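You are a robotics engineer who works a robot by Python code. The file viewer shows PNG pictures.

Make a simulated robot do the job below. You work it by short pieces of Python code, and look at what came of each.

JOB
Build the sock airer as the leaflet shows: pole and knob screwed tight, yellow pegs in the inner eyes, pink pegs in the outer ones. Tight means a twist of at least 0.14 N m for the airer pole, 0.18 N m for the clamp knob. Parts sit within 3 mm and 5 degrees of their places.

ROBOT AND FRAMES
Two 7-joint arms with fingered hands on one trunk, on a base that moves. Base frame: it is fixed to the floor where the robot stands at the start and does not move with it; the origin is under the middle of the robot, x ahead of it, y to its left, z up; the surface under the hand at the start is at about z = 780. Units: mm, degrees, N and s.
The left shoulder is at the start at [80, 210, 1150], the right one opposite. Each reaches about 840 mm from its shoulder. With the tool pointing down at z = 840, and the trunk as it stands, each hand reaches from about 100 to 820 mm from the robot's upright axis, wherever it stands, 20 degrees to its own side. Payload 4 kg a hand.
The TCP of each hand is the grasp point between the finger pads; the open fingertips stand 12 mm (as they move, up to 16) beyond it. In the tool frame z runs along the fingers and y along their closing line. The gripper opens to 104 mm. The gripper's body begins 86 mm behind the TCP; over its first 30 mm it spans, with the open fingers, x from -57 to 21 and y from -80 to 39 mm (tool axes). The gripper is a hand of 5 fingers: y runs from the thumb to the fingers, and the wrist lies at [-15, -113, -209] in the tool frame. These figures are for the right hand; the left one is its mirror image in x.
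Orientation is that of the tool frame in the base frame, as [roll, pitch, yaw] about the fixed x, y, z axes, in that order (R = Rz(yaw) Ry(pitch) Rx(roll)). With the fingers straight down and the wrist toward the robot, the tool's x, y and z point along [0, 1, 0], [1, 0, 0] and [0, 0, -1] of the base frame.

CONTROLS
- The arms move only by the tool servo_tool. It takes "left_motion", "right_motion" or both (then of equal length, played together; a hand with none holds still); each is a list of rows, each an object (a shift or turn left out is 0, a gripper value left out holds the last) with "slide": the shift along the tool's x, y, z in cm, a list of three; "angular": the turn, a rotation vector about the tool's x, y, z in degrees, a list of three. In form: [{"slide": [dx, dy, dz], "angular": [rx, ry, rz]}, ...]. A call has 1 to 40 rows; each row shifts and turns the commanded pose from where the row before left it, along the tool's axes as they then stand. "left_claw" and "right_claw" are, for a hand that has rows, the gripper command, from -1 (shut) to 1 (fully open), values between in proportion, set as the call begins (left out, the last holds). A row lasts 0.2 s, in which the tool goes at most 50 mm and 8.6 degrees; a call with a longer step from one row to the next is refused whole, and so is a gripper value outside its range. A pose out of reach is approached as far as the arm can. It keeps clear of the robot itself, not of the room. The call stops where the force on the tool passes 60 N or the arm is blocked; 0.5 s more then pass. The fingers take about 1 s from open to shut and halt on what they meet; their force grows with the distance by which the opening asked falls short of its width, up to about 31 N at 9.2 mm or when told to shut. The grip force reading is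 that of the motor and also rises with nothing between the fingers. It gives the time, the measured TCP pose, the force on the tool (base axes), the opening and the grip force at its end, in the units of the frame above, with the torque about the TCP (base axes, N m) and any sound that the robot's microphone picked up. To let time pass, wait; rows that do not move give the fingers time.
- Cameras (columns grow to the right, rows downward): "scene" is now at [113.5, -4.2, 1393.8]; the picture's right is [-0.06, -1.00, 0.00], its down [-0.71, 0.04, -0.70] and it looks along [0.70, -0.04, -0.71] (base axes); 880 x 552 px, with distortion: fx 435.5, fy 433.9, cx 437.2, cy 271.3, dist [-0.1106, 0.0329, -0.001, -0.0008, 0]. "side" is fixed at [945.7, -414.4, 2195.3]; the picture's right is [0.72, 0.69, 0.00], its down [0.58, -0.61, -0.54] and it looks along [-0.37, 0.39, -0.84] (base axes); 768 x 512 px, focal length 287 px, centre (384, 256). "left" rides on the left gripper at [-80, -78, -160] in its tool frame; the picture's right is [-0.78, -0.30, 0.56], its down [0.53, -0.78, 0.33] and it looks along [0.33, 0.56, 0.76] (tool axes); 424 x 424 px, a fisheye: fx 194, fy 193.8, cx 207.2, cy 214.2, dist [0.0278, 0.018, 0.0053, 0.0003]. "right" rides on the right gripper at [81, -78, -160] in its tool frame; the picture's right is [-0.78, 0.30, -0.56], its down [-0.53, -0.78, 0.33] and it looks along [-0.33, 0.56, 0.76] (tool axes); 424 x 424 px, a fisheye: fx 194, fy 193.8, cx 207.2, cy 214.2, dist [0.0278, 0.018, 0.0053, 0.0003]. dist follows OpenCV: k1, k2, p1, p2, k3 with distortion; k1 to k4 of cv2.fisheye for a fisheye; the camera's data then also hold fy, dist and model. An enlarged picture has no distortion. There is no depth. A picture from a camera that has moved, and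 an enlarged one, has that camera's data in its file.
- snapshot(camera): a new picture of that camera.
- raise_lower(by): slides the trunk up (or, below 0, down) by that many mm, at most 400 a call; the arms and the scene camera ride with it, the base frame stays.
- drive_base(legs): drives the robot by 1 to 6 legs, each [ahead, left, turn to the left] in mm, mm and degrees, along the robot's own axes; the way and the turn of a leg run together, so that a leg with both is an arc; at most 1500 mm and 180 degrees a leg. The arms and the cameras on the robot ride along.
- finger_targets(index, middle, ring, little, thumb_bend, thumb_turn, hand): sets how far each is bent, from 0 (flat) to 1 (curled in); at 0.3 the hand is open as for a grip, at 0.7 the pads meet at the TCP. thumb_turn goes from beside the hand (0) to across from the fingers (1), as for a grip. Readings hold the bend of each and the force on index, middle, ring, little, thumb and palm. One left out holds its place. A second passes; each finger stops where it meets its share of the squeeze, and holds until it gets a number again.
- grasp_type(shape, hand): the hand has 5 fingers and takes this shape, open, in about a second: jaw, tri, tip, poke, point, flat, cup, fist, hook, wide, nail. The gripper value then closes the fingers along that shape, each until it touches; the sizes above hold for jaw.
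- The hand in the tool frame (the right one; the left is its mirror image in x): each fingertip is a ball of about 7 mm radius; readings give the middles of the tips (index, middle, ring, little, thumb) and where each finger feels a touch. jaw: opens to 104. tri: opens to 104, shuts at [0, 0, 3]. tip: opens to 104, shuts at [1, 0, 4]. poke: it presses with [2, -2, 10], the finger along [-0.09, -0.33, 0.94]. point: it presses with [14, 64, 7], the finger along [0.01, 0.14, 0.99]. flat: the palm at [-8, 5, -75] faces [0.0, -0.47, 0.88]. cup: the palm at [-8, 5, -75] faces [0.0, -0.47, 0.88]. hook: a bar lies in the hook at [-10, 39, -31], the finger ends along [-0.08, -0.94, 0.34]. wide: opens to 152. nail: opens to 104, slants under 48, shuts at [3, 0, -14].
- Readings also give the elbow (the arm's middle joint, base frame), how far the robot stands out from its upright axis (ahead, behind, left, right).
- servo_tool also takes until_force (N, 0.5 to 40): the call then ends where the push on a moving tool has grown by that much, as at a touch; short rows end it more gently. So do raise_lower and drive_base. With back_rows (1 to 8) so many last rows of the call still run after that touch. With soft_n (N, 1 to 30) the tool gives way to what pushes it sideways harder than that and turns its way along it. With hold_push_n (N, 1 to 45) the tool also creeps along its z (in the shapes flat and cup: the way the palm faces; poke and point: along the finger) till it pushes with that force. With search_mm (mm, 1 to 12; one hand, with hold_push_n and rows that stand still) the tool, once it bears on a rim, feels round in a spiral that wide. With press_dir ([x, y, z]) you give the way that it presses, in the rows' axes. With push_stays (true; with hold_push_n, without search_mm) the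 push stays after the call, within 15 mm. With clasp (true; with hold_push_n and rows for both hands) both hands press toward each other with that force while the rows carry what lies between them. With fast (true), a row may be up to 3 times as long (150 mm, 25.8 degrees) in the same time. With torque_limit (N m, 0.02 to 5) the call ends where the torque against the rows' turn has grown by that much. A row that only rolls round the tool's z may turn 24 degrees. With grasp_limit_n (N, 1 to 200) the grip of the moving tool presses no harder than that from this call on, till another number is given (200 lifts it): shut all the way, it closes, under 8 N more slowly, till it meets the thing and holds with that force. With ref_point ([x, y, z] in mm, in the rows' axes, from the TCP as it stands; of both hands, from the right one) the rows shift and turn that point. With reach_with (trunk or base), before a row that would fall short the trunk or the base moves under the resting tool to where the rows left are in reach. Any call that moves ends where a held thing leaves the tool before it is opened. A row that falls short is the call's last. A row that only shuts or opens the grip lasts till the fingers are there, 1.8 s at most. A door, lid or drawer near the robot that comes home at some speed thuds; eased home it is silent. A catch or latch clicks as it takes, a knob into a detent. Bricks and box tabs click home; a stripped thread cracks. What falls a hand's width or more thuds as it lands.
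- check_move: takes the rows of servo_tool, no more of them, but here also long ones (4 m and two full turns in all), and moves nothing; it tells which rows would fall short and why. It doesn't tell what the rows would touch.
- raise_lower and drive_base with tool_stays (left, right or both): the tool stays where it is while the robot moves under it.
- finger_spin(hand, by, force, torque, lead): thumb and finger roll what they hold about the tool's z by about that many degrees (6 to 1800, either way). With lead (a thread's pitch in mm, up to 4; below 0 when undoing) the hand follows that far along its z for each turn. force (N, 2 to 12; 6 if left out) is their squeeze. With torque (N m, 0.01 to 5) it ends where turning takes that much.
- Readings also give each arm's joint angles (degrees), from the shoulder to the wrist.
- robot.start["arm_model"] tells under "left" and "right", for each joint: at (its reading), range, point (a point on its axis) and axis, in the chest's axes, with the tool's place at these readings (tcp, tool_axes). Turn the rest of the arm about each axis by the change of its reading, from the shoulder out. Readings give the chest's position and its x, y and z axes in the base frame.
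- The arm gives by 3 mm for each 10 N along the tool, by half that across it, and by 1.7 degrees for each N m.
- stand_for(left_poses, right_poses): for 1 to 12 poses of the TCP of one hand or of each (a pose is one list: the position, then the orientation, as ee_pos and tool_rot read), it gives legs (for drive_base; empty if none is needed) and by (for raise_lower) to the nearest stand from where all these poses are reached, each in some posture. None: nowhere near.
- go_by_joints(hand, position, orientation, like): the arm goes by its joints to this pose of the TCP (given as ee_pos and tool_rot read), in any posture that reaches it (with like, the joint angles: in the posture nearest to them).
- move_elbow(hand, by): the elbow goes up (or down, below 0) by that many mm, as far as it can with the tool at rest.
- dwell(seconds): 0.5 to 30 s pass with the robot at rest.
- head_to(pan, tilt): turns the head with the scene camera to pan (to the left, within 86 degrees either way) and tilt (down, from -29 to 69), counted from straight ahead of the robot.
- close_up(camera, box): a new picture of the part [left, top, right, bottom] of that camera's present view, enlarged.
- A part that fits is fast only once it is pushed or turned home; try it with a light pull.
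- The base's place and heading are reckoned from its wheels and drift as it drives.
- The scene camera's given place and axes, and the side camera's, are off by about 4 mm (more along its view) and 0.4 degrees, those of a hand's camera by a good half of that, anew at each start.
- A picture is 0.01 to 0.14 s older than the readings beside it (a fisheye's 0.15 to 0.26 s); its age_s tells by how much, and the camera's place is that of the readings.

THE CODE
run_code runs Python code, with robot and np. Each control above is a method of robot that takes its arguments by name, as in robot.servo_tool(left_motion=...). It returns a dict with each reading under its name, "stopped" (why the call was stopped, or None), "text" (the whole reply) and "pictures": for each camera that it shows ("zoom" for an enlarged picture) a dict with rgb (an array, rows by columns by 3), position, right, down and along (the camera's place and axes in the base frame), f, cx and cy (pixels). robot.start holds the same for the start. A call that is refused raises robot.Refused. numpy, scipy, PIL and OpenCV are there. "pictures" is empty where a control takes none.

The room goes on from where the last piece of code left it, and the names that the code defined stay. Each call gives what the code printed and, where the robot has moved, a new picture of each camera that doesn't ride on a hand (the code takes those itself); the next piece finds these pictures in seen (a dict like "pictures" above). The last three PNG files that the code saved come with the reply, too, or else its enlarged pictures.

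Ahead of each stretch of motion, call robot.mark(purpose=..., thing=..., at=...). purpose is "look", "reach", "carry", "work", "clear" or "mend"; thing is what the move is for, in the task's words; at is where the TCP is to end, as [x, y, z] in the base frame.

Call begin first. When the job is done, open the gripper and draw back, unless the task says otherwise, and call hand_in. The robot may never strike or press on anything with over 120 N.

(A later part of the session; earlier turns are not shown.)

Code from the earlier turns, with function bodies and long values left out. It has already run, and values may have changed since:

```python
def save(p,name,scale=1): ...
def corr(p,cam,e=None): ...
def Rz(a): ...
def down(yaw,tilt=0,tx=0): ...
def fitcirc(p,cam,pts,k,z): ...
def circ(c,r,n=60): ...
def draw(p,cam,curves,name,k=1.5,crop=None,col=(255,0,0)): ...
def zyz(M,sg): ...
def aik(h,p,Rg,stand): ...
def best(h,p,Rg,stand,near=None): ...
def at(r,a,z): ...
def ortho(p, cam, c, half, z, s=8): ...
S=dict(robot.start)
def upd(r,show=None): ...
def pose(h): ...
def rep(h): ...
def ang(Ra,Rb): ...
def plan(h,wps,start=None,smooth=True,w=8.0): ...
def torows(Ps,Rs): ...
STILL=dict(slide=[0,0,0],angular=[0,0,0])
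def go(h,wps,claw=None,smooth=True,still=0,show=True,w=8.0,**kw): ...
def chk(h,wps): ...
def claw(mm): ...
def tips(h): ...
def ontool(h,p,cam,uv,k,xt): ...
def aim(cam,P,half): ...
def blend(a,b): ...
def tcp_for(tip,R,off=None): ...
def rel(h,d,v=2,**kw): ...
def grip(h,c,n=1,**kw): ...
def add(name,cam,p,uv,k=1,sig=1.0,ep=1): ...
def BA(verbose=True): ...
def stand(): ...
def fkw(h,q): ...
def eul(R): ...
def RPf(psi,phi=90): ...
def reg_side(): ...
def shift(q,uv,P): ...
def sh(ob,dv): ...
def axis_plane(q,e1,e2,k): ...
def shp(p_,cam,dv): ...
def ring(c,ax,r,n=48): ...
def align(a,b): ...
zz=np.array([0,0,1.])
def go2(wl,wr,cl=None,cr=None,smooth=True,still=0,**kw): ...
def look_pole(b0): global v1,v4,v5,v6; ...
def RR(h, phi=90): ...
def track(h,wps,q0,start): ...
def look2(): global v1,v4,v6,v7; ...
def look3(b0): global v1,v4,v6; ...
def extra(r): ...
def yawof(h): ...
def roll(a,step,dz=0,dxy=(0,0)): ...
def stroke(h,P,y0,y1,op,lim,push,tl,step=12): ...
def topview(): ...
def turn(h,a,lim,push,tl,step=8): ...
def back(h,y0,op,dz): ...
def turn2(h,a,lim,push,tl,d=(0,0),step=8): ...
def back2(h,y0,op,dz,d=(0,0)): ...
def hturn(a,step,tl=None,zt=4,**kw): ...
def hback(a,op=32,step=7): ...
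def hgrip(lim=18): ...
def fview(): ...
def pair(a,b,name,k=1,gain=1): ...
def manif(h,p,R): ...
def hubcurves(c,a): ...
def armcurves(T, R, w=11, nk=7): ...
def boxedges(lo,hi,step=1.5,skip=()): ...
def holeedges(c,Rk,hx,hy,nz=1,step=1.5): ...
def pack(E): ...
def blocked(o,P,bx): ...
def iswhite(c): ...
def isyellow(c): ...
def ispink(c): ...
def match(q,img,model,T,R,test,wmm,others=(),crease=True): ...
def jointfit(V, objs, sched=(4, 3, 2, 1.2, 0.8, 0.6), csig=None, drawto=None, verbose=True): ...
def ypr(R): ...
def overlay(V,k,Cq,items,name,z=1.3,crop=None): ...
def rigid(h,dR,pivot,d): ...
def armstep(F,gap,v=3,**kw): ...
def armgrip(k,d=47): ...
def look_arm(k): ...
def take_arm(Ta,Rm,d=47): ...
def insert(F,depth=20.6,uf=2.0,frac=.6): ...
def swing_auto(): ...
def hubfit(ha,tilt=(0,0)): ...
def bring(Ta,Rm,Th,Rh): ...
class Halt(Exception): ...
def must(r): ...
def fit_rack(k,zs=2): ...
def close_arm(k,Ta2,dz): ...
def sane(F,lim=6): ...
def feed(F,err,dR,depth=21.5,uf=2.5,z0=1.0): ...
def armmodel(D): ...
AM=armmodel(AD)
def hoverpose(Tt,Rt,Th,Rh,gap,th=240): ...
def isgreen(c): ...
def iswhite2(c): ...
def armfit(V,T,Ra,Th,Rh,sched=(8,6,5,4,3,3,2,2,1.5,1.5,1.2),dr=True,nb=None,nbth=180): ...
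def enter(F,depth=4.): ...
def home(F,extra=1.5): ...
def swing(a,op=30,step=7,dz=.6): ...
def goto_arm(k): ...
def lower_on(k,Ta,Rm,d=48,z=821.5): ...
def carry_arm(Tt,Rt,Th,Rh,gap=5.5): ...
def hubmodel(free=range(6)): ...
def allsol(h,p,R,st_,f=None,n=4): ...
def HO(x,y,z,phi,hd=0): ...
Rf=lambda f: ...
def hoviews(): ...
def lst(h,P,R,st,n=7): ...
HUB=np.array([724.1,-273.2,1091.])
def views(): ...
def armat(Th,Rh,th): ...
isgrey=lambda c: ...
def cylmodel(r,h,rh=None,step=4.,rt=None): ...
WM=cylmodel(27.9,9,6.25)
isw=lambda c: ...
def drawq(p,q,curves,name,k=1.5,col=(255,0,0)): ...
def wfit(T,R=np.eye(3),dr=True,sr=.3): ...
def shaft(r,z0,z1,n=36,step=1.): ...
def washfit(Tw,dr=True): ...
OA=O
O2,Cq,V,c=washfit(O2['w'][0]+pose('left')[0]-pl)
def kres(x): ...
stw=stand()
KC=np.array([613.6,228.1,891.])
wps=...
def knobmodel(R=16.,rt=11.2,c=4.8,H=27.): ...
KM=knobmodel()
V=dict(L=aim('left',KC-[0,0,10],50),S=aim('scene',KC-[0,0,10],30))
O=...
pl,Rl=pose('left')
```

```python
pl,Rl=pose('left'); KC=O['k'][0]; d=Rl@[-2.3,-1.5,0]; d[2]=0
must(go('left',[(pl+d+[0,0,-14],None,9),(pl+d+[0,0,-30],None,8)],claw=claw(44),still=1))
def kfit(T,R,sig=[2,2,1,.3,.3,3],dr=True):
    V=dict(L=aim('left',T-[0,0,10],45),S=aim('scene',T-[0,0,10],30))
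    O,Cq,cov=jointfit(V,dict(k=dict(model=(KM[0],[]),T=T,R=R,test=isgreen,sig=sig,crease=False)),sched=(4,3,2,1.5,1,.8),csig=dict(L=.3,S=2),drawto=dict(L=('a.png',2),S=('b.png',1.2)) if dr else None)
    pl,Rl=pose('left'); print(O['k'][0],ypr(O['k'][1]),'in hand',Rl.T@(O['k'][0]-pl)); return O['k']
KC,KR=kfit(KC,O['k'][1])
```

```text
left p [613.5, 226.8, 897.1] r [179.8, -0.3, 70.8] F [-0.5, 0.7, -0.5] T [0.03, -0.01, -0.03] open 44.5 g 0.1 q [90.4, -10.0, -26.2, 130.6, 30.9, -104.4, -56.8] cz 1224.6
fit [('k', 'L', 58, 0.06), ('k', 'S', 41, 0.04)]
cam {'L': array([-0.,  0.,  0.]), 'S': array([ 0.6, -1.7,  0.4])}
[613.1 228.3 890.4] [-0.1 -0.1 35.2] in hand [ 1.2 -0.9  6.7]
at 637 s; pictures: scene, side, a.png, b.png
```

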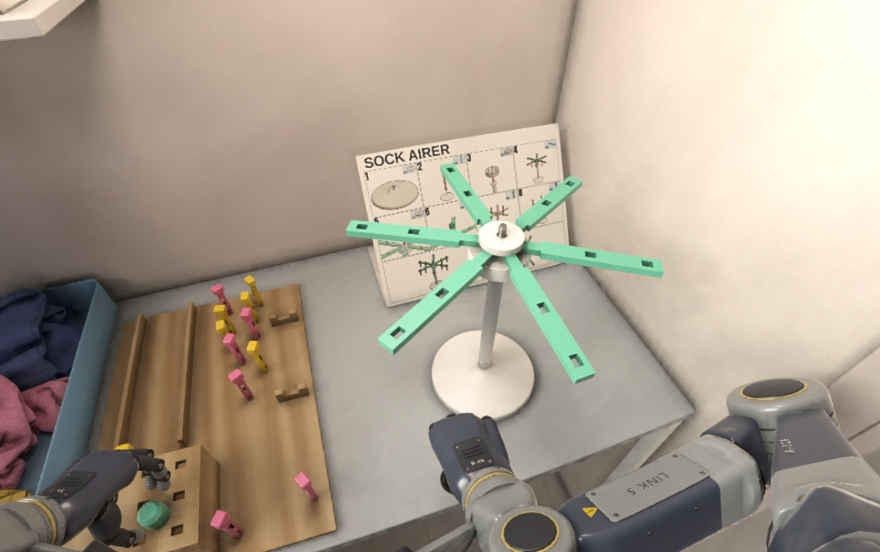

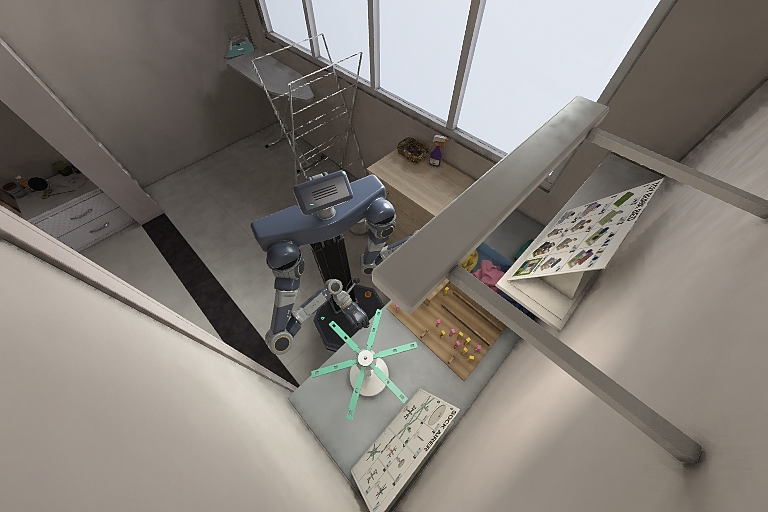

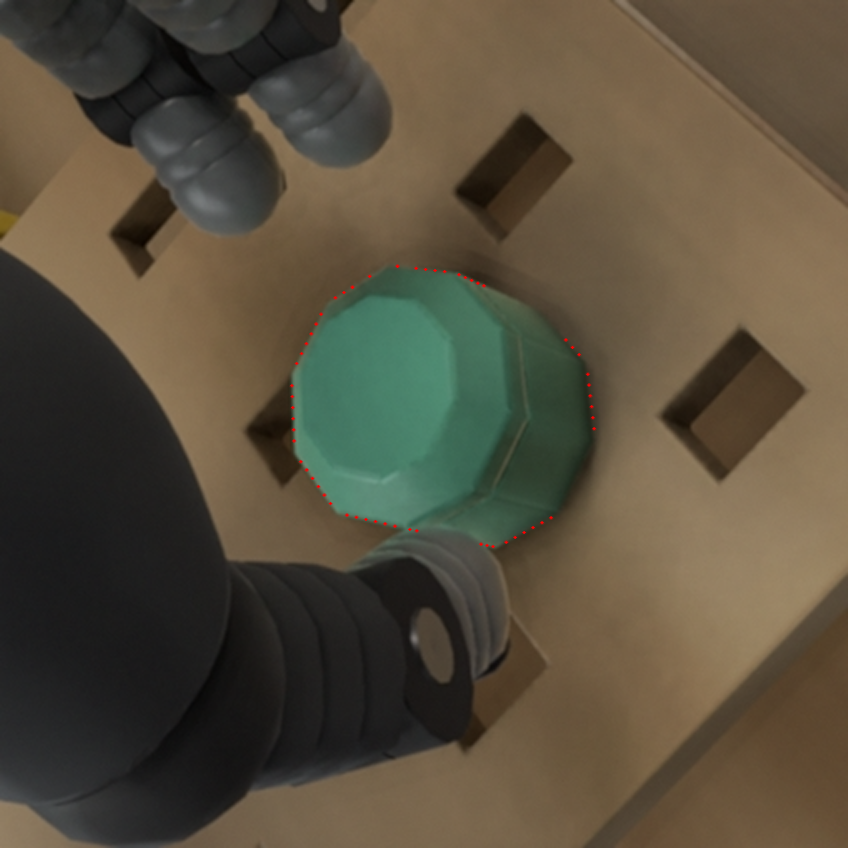

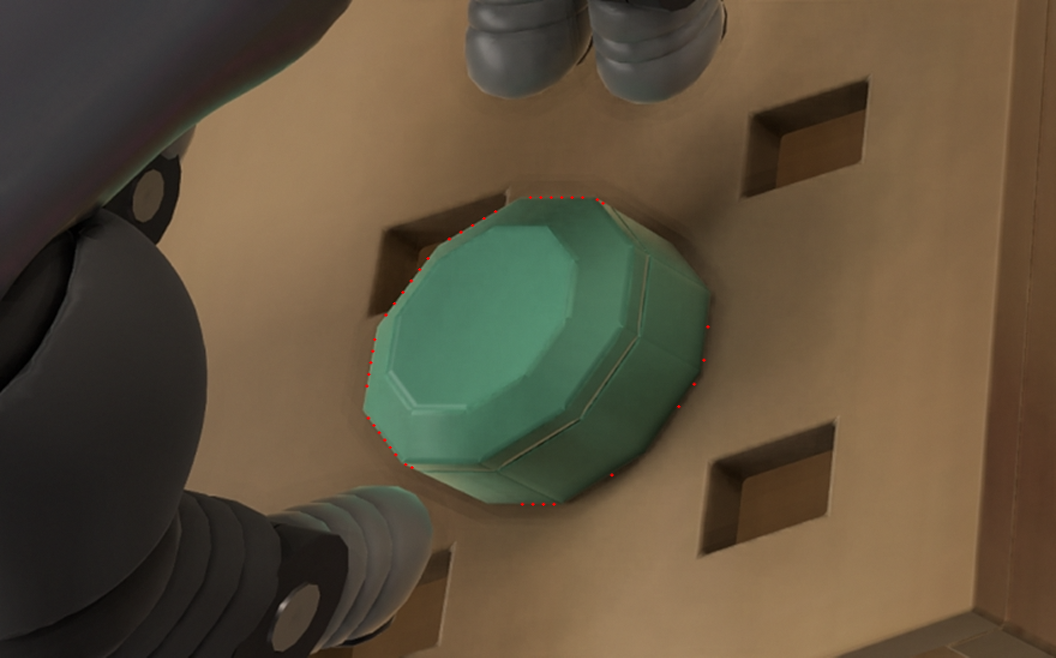

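```python
pl,Rl=pose('left'); d=Rl@[1.0,-.3,0]; d[2]=0
must(go('left',[(pl+d+[0,0,-10],None,6),(pl+d+[0,0,-17],None,4)],claw=claw(44),show=False))
robot.mark(purpose='carry',thing='clamp knob',at=[724,-273,1135])
r=must(grip('left',-1,1,grasp_limit_n=14)); print(S['left_finger forces'],r.get('left_touch'),S['left_fingertips'])
r=must(rel('left',(0,0,14),5,claw=-1)); print(S['left_finger forces'],r.get('left_touch'),S['left_fingertips'])
pl,Rl=pose('left'); KC,KR=kfit(pl+Rl@[0,-.5,-10.5],KR,sig=[2,2,1,3,3,4])
```

```text
left p [614.4, 228.6, 881.9] r [179.8, -0.3, 70.8] F [0.7, -0.8, -0.5] T [0.0, -0.01, 0.0] open 26.1 g 14.0 q [85.9, -12.1, -20.9, 128.4, 30.8, -100.9, -59.7] cz 1225.1
[4.5, 3.8, 0.0, 0.0, 8.2, 0.0] [[-7.4, 13.1, 3.5], [5.2, 12.9, 3.0], None, None, [0.2, -17.0, 3.4]] [[-9.2, 18.0, 4.2], [9.4, 17.9, 3.0], [25.4, -6.7, -57.3], [36.0, -7.8, -62.8], [-0.4, -22.2, 3.4]]
left p [615.3, 228.6, 895.9] r [179.8, -0.3, 70.8] F [0.3, 0.6, 0.8] T [0.01, -0.01, -0.04] open 24.2 g 14.3 q [85.5, -9.8, -21.4, 130.2, 31.6, -103.6, -56.6] cz 1225.1
[7.0, 6.7, 0.0, 0.1, 13.0, 0.0] [[-8.6, 12.6, 4.1], [7.1, 12.7, 4.6], None, None, [-0.4, -16.6, 2.7]] [[-9.1, 17.4, 4.2], [8.0, 17.1, 4.2], [25.5, -5.4, -65.0], [35.8, -7.0, -70.2], [-0.4, -22.2, 3.4]]
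fit [('k', 'L', 53, 0.05), ('k', 'S', 45, 0.1)]
cam {'L': array([0.1, 0. , 0.1]), 'S': array([-0.5, -1. ,  0.4])}
[612.3 227.8 905.3] [ 0.2 -0.4 35. ] in hand [-1.7 -2.5 -9.4]
at 641 s; pictures: scene, side, a.png, b.png
```

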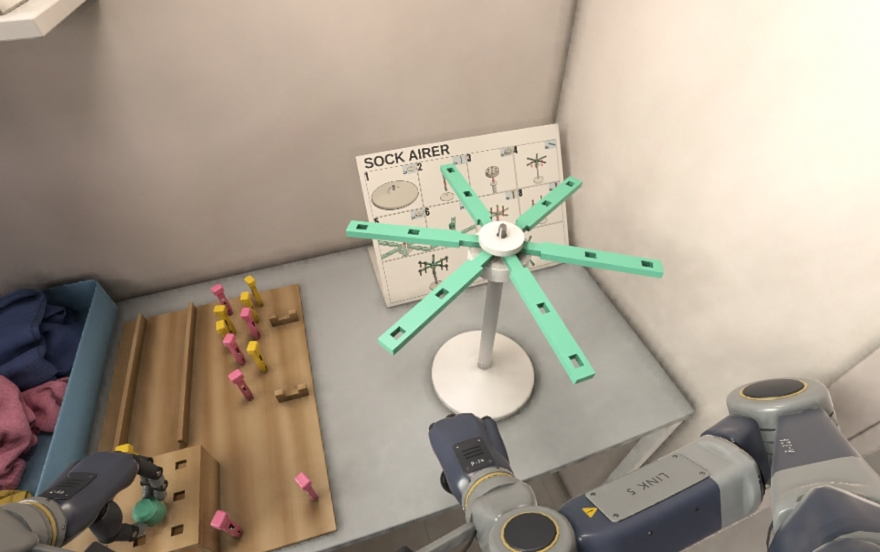

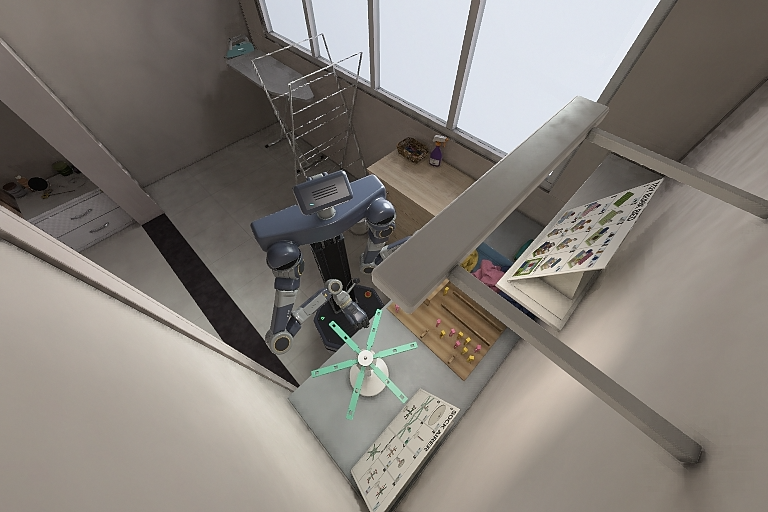

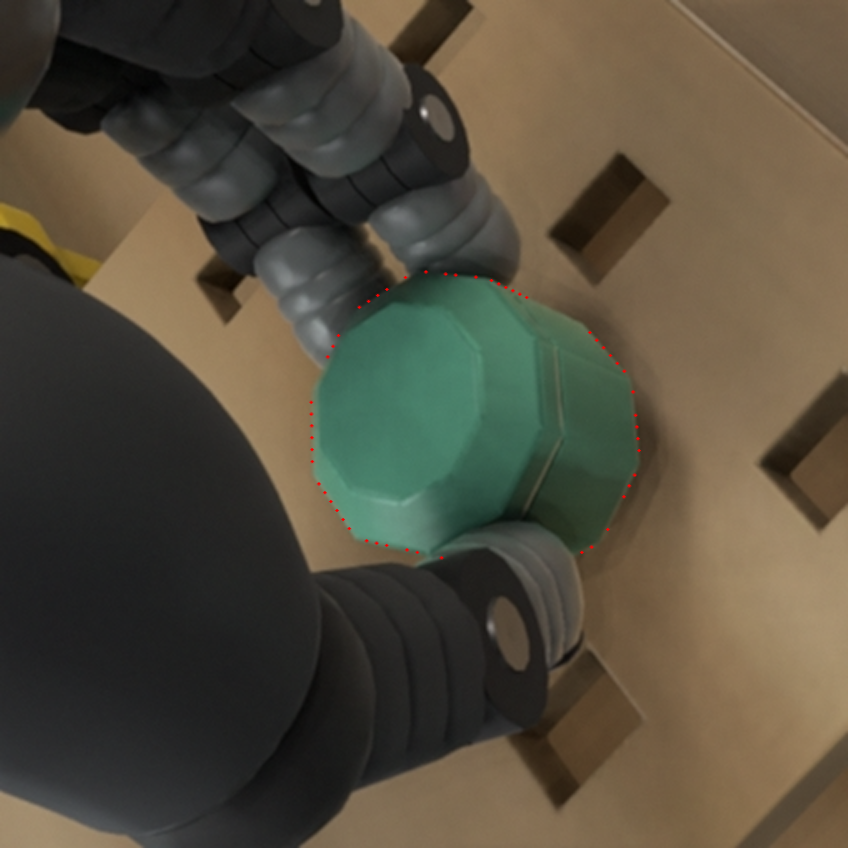

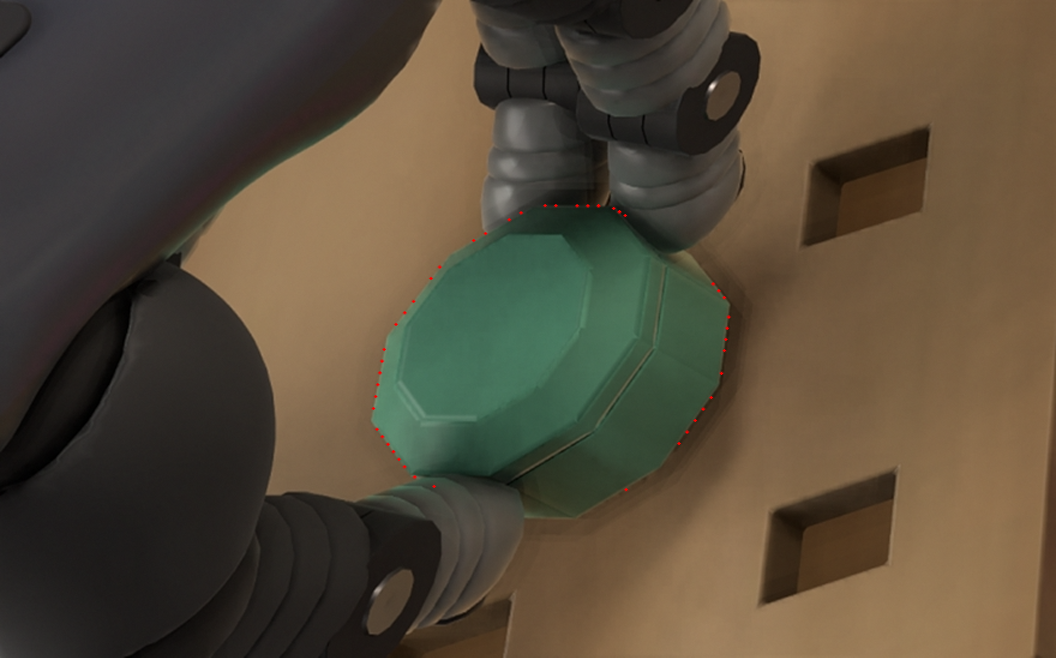

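```python
pl,Rl=pose('left'); Kt=np.array([-.8,-2.,-9.6]); KRt=Rl.T@KR; Rg=down(8); ST=np.array([724.6,-273.1,1126.5])
ph=ST+[0,0,27+9]-Rg@Kt; print(ph)
wps=[(pl+[6,5,30],None,15),((690,240,965),down(-19),32),((735,110,1080),down(-15),40),((735,-60,1175),down(-5),42),((ph[0],ph[1]+35,1182),Rg,40),(ph+[0,0,18],Rg,18),(ph,Rg,7)]
o=track('left',wps,S['left_joint angles'],pose('left'))
for a in o[::3]+o[-1:]: print(a[0].round(),round(a[1],1),round(a[2]),a[3].round())
rows=torows(*plan('left',wps)); t=robot.check_move(left_motion=rows)['text']; print(t[:300])
assert 'every row is in reach' in t
must(go('left',wps,claw=-1,still=1)); print(S['left_elbow'],S['left_finger forces'])
def knobfit(Tk,Rk,dr=True,sig=[2,2,2,2,2,4]):
    V=dict(L=aim('left',Tk-[0,0,25],80),L2=aim('left',Tk-[0,0,22],48),S=aim('scene',HUB+[0,0,15],60),S2=aim('scene',Tk-[0,0,26],32))
    objs=dict(k=dict(model=(KM[0],[]),T=Tk,R=Rk,test=isgreen,sig=sig,crease=False),w=dict(model=WM,T=WT,R=np.eye(3),test=None,sig=[.5,.5,.5,.5,.5,.01],crease=False))
    for th in (180,120,240,300):
        objs['n%d'%th]=dict(model=AM,T=OA['n%d'%th][0],R=OA['n%d'%th][1],test=isgreen,sig=[.5,.5,.5,1,1,2])
    O,Cq,cov=jointfit(V,objs,sched=(4,3,2.5,2,1.5,1.2,1),drawto=dict(L2=('a.png',2),S2=('b.png',1.3)) if dr else None,verbose=False)
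    c=np.mean([O[n][0]+O[n][1]@[26.3,0,-9.8] for n in O if n[0]=='n'],0); w=O['w'][0]; b=O['k'][0]+O['k'][1]@[0,0,-27]
    print('centre',c,'washer',w,'knob bottom - washer top',b-w,'rot',ypr(O['k'][1]),'arm180 yaw',ypr(O['n180'][1])[2]); return O,Cq,V
WT=O2['w'][0].copy()
pl,Rl=pose('left'); O3,Cq,V=knobfit(pl+Rl@Kt,Rl@KRt)
save(aim('right',HUB+[0,0,35],30),'c.png',2)
```

```text
[ 726.5 -272.  1152.9]
[  76.   -8.  -13.  130.   33. -103.  -54.] 0.0 12 [352.  94. 930.]
[  61.   -3.   -0.  131.   35. -107.  -49.] 0.0 8 [361. 120. 925.]
[  54.   11.   -1.  126.   33. -112.  -38.] 0.0 3 [418. 173. 926.]
[  53.   27.  -18.  126.   33. -115.  -13.] 6.9 0 [477. 226. 948.]
[  57.   57.  -46.  123.   50. -112.   30.] 0.0 3 [ 559.  322. 1050.]
[  46.   93.  -62.  115.   69. -102.   67.] 0.0 13 [ 634.  318. 1232.]
[  25.  110.  -71.   98.   75. -103.   83.] 0.0 12 [ 664.  214. 1319.]
[   0.  112.  -81.   77.   72. -107.   91.] 0.0 8 [ 662.   94. 1331.]
[ -13.  109.  -85.   62.   67. -107.   91.] 0.0 8 [ 646.   31. 1322.]
[ -15.  107.  -85.   60.   65. -106.   91.] 0.0 9 [ 645.   20. 1310.]
[ -15.  106.  -85.   61.   64. -106.   92.] 0.0 9 [ 647.   20. 1306.]
every row is in reach
left fingertips at the last pose, as now bent (base frame): [[745.0, -279.0, 1148.0], [743.0, -262.0, 1148.0], [718.0, -248.0, 1217.0], [715.0, -238.0, 1222.0], [705.0, -275.0, 1149.0]]
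left p [726.2, -271.9, 1151.5] r [180.0, 0.0, 98.1] F [-1.0, -0.4, -0.6] T [-0.02, 0.0, 0.0] open 23.7 g 13.4 q [-14.9, 105.4, -84.9, 61.8, 63.5, -106.2, 92.3] cz 1226.1
[648.1, 18.7, 1303.3] [7.3, 6.2, 0.0, 0.0, 13.5, 0.0]
centre [ 723.7 -272.5 1093.1] washer [ 723.6 -272.7 1112.4] knob bottom - washer top [ 1.2 -0.1 22.7] rot [ 0.5 -1.1 62.9] arm180 yaw -0.08
at 647 s; pictures: scene, side, a.png, b.png, c.png
```

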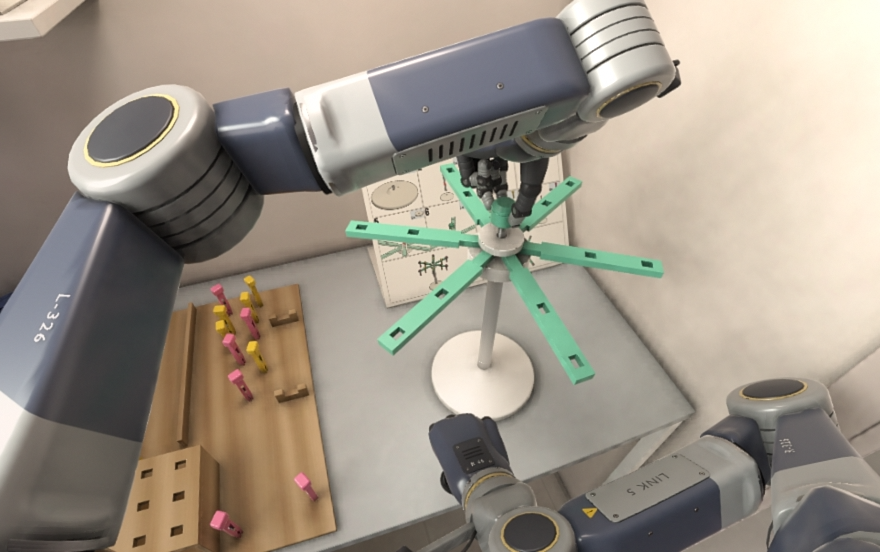

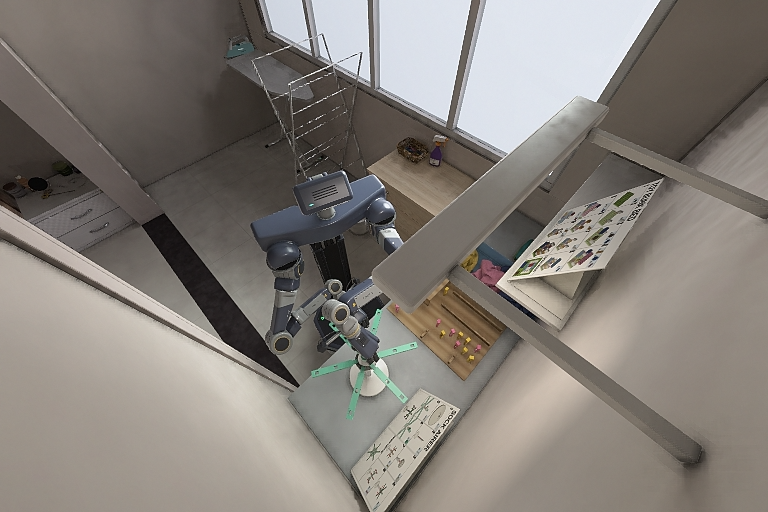

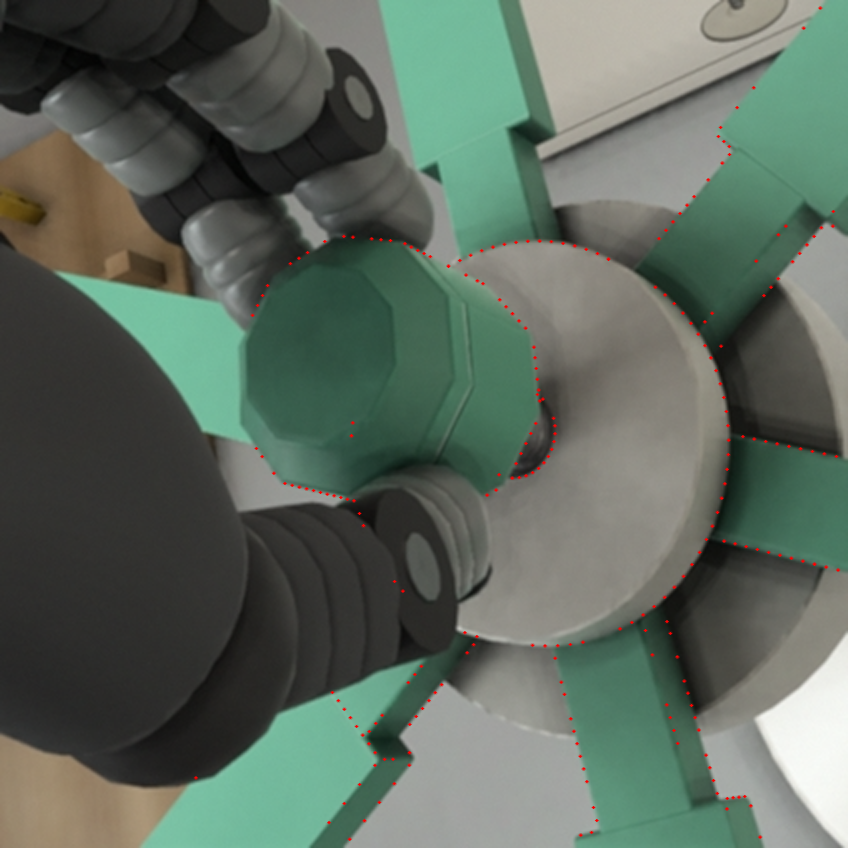

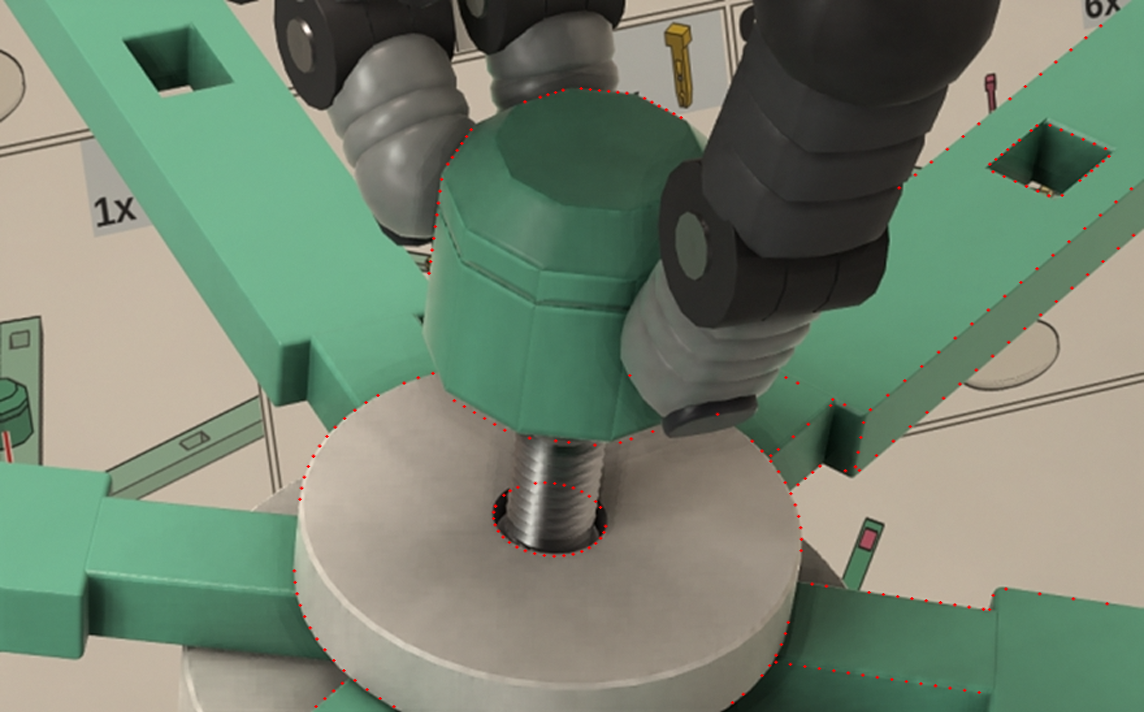

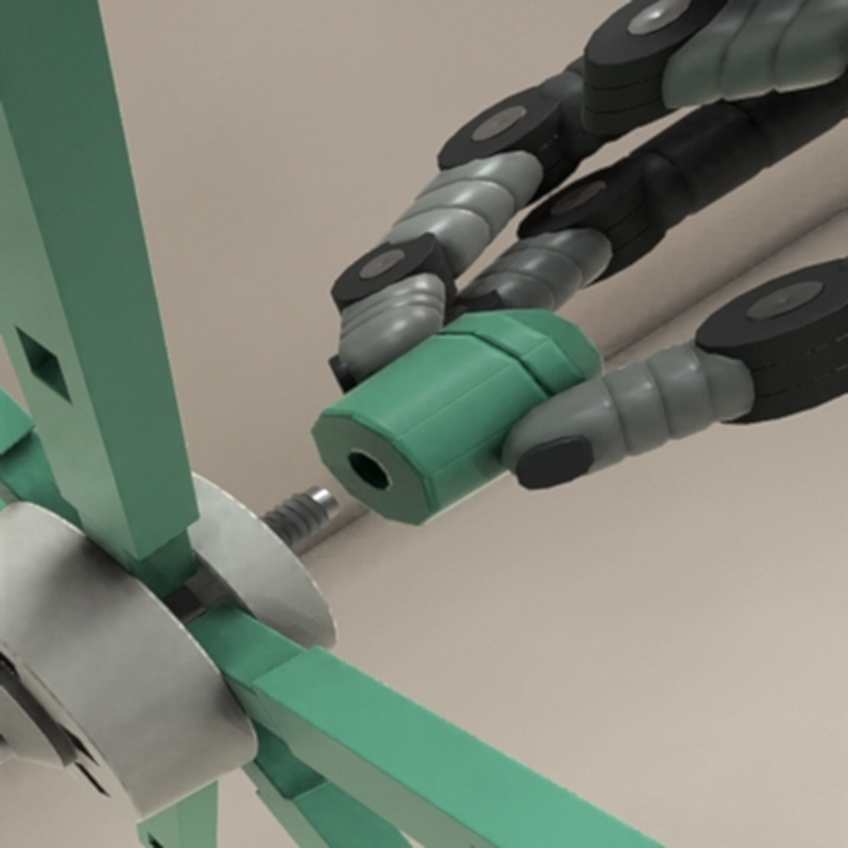

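```python
pl,Rl=pose('left'); d=np.array([-.8,0,0]); z0=pl[2]
r=go('left',[(pl+d+[0,0,-4],None,2),(pl+d+[0,0,-22],None,1.2)],claw=-1,until_force=2.5,smooth=False)
print(S['left_finger forces'],r.get('left_touch'),z0-pose('left')[0][2])
O3,Cq,V=knobfit(O3['k'][0]+pose('left')[0]-pl,O3['k'][1])
save(aim('right',HUB+[0,0,35],30),'c.png',2)
```

```text
STOPPED: stopped in row 17 (left hand): the force on the tool changed by as much as was asked; the commanded pose now lies on the row's line, as far along as the tool got
left p [725.7, -272.9, 1133.1] r [180.0, 0.0, 98.1] F [-1.4, 0.7, -0.4] T [0.01, 0.04, -0.02] open 23.5 g 13.8 q [-14.5, 103.4, -85.3, 63.2, 62.3, -105.4, 93.7] cz 1226.0
[6.7, 6.0, 0.0, 0.0, 13.4, 0.0] [[-7.4, 13.8, 3.6], [7.0, 12.7, 3.0], None, None, [-1.3, -17.2, 2.8]] 18.40000000000009
centre [ 723.8 -272.6 1093.2] washer [ 723.7 -272.8 1112.3] knob bottom - washer top [ 0.4 -0.1  5.8] rot [-0.1 -0.4 62.8] arm180 yaw 0.06
at 651 s; pictures: scene, side, a.png, b.png, c.png
```

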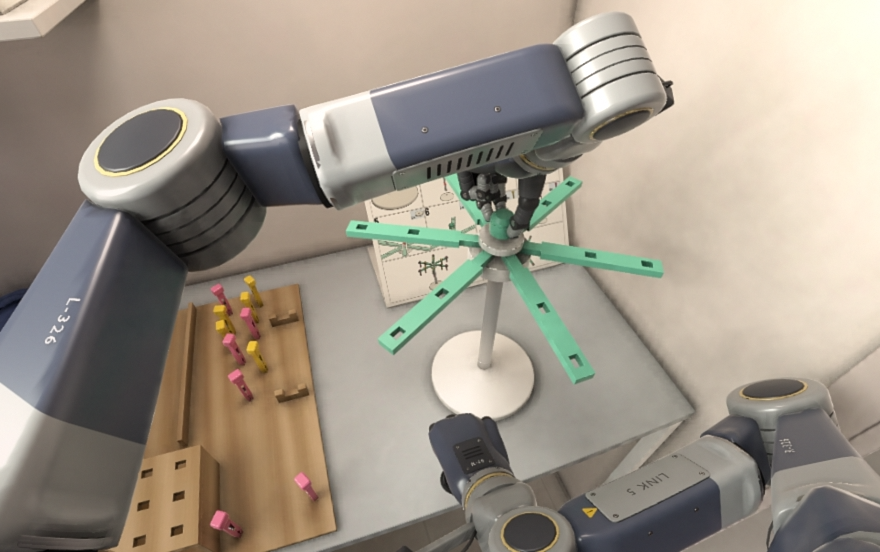

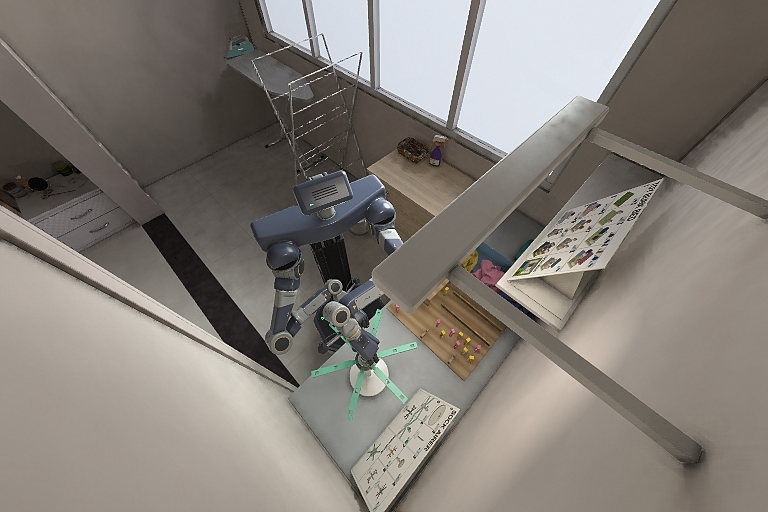

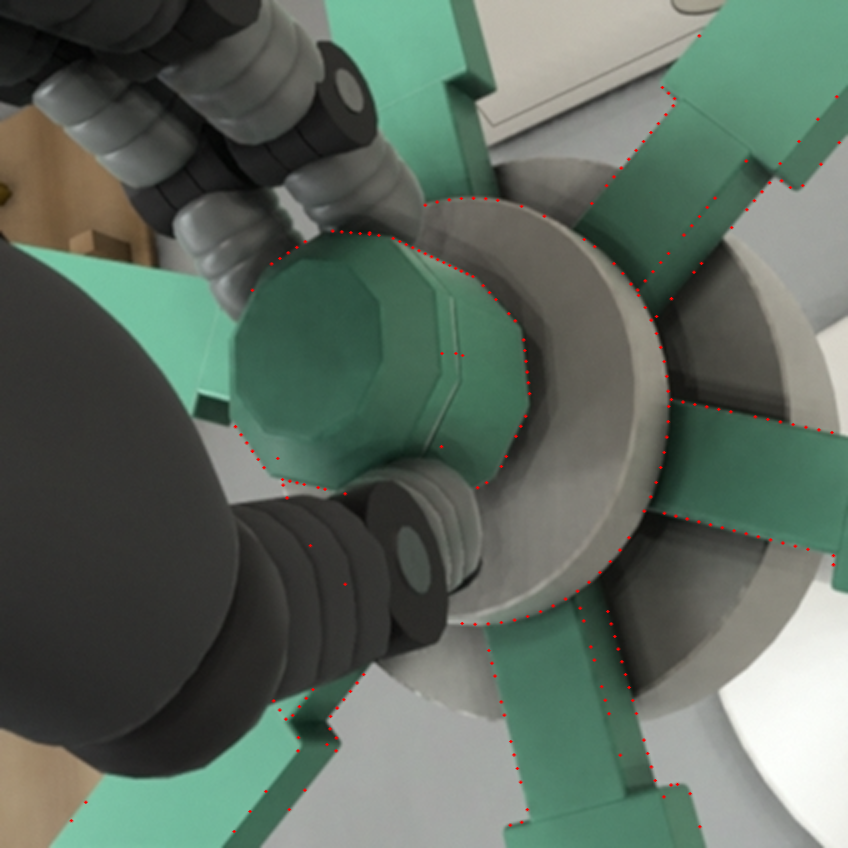

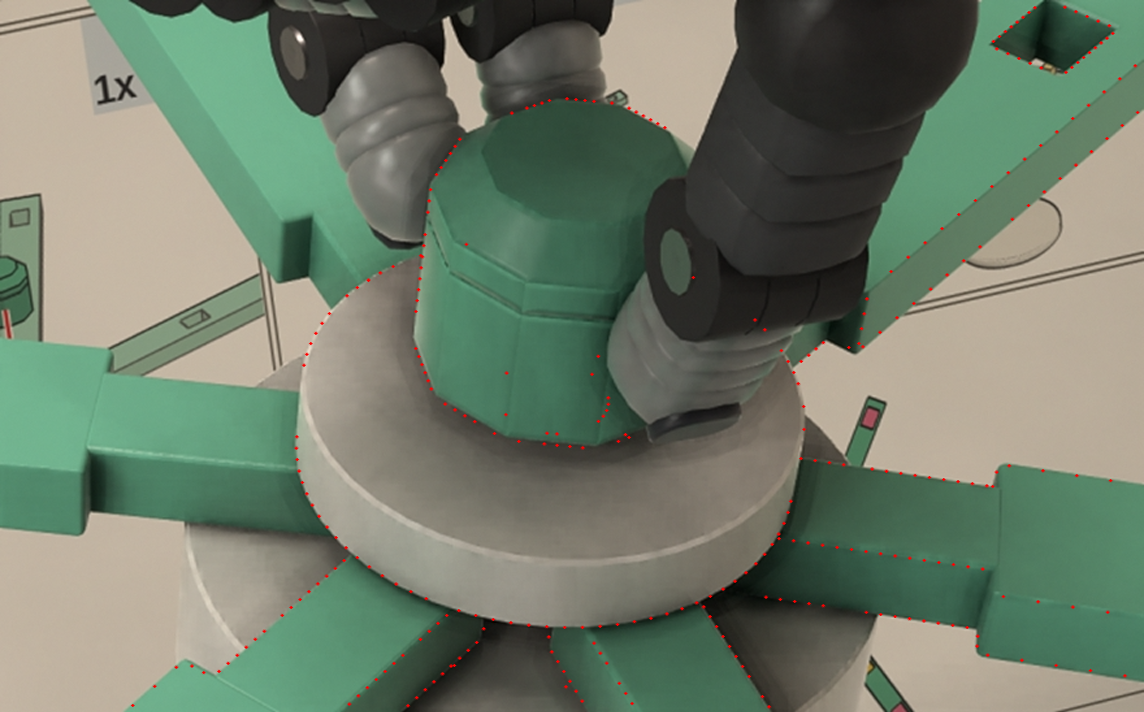

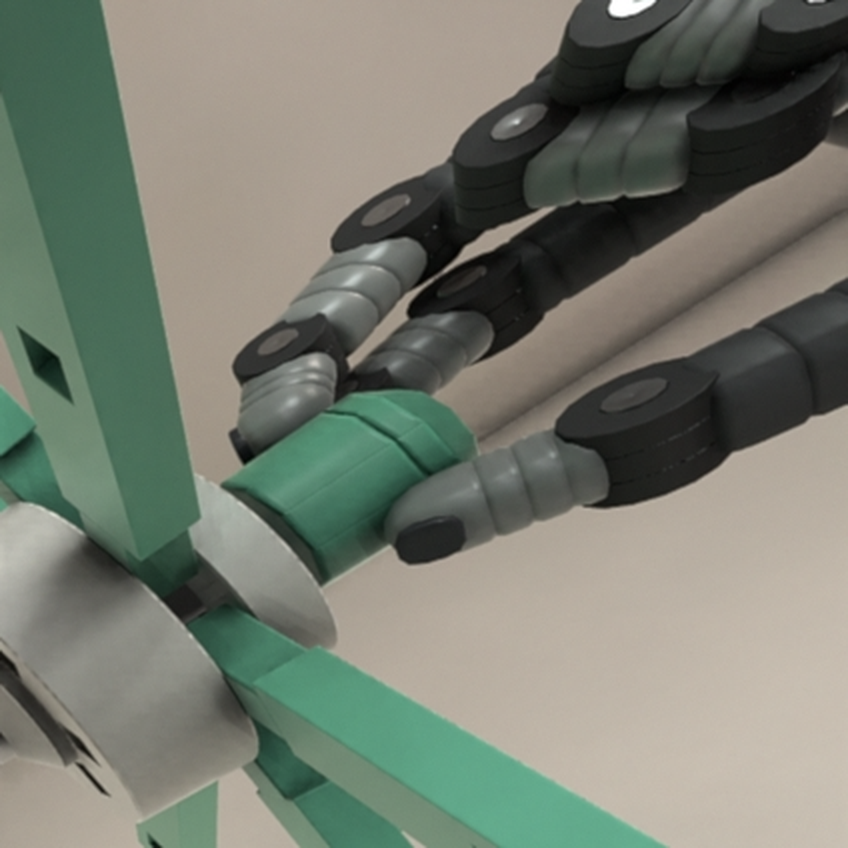

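```python
robot.mark(purpose='work',thing='clamp knob',at=[725,-273,1128])
KREF=[-.7,-1.9,0.]
def rollr(a,step):
    n=int(np.ceil(abs(a)/step)); w_=np.array([.35,.75]+[1]*(n-2)+[.65,.25]); w_=w_/w_.sum()
    return [dict(slide=[0,0,0],angular=[0,0,float(a*x)]) for x in w_]
def kturn(a,push,tl,step=8.4,lim=None):
    kw={} if lim is None else dict(grasp_limit_n=lim)
    r=upd(robot.servo_tool(left_motion=rollr(a,step)+[STILL]*2,left_claw=-1,hold_push_n=push,torque_limit=tl,ref_point=KREF,**kw))
    print('yaw',round(yawof('left'),1),S['left_ee_pos'],'g',S['left_grasp_force'],S['left_finger forces'],'F',r.get('left_mean force'),'T',S['left_wrist_torque'],'touch',r.get('left_touch'),'q',S['left_joint angles'],[v for k,v in r.items() if 'sound' in k]); return r
r=kturn(144,4,.13)
save(aim('right',HUB+[0,0,35],30),'c.png',2); save(aim('scene',HUB+[0,0,30],40),'b.png',1)
```

```text
yaw -136.0 [725.3, -274.0, 1131.4] g 14.2 [7.0, 5.3, 0.0, 0.0, 13.0, 0.0] F [0.02, 2.64, 2.82] T [-0.03, 0.01, 0.04] touch [[-6.5, 13.6, 3.3], [7.8, 12.0, 3.8], None, None, [-2.2, -16.7, 2.5]] q [-11.4, 93.5, -57.1, 30.8, 100.0, -101.1, -72.2] []
at 655 s; pictures: scene, side, c.png, b.png
```

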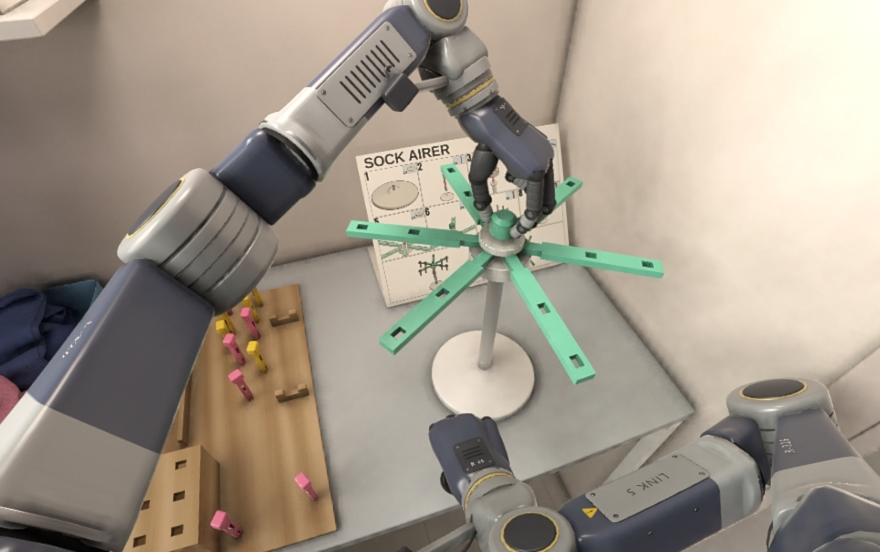

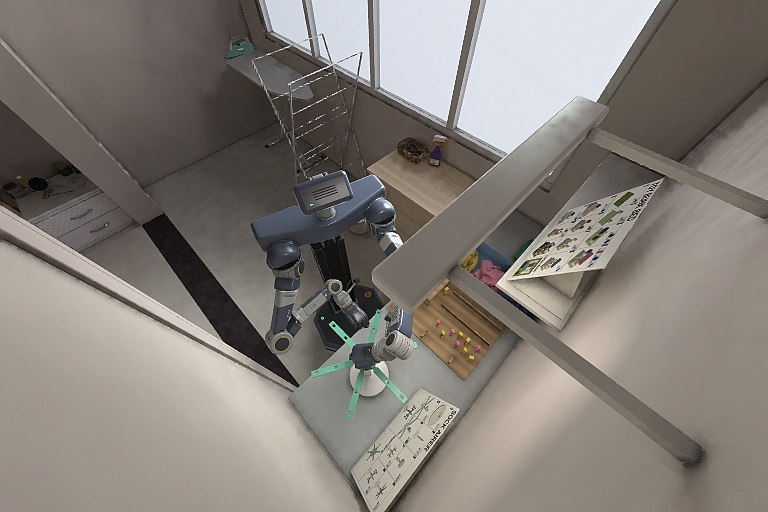

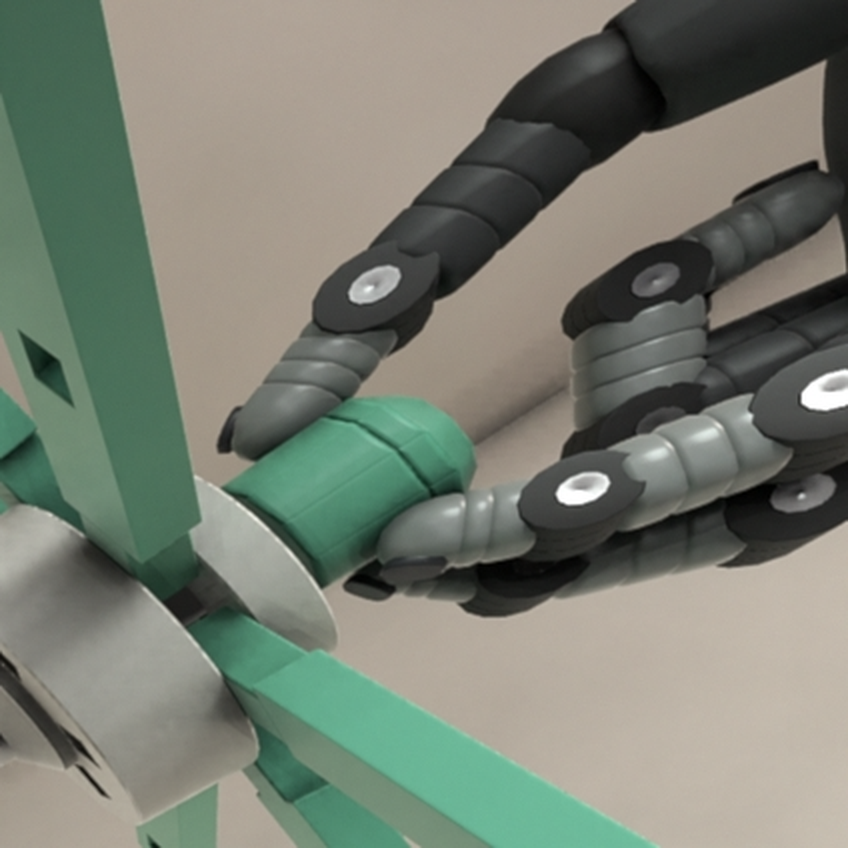

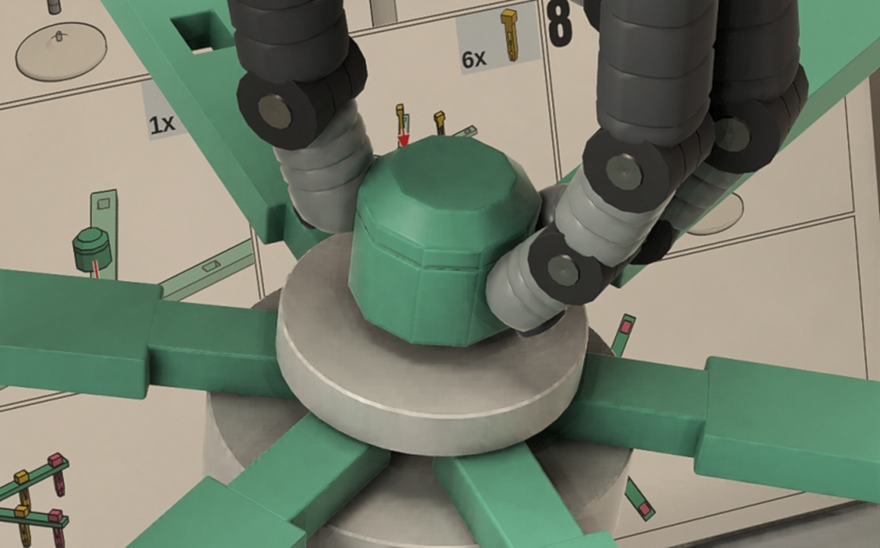

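```python
def withshift(rows,dw):
    # spread a small base-frame shift dw over rolling rows
    R=pose('left')[1]; tot=sum(abs(r_['angular'][2]) for r_ in rows); out=[]
    for r_ in rows:
        f=abs(r_['angular'][2])/tot; out.append(dict(slide=(R.T@np.array(dw)*f/10).tolist(),angular=r_['angular'])); R=R@Rz(r_['angular'][2])
    return out
def kback(y0,dw=(0,0,0),op=41,step=15):
    dw=np.array(dw,float); R=pose('left')[1]
    rows=[STILL,dict(slide=(R.T@dw/10).tolist(),angular=[0,0,0])]+rollr(yawof('left')-y0,step)
    try: r=upd(robot.servo_tool(left_motion=rows,left_claw=claw(op),ref_point=KREF))
    except robot.Refused as e:
        print('refused',e); r=upd(robot.servo_tool(left_motion=rows[:2]+rollr(yawof('left')-y0,8.4),left_claw=claw(op),ref_point=KREF))
    must(r); print('back',S['left_ee_pos'],round(yawof('left'),1)); return r
def kheight(Rk):
    V=dict(S2=aim('scene',HUB+[0,0,30],30),L2=aim('left',HUB+[0,0,35],48))
    objs=dict(k=dict(model=(KM[0],[]),T=np.array([WT[0],WT[1],KZ]),R=Rk,test=isgreen,sig=[1,1,1.5,.5,.5,6],crease=False),w=dict(model=WM,T=WT,R=np.eye(3),test=None,sig=[.5,.5,.5,.5,.5,.01],crease=False))
    O,Cq,cov=jointfit(V,objs,sched=(2.5,2,1.5,1.2,1),drawto=dict(S2=('b.png',1.2),L2=('a.png',1.8)),verbose=False)
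    pl,Rl=pose('left'); dL=Cq['L2']['position']-corr(V['L2'],'left')['position']
    print('knob-washer',(O['k'][0]-O['w'][0]-[0,0,27]).round(2),'yaw',ypr(O['k'][1])[2]%36,'in hand',(Rl.T@(O['k'][0]-dL-pl)).round(1)); return O
KZ=O3['k'][0][2]-.5
kback(8,(0,0,1.0))
O4=kheight(O3['k'][1])
```

```text
back [726.8, -272.8, 1130.3] 8.2
knob-washer [ 0.3 -0.2  5.3] yaw 28.33 in hand [  0.3  -1.3 -13.2]
at 660 s; pictures: scene, side, b.png, a.png
```

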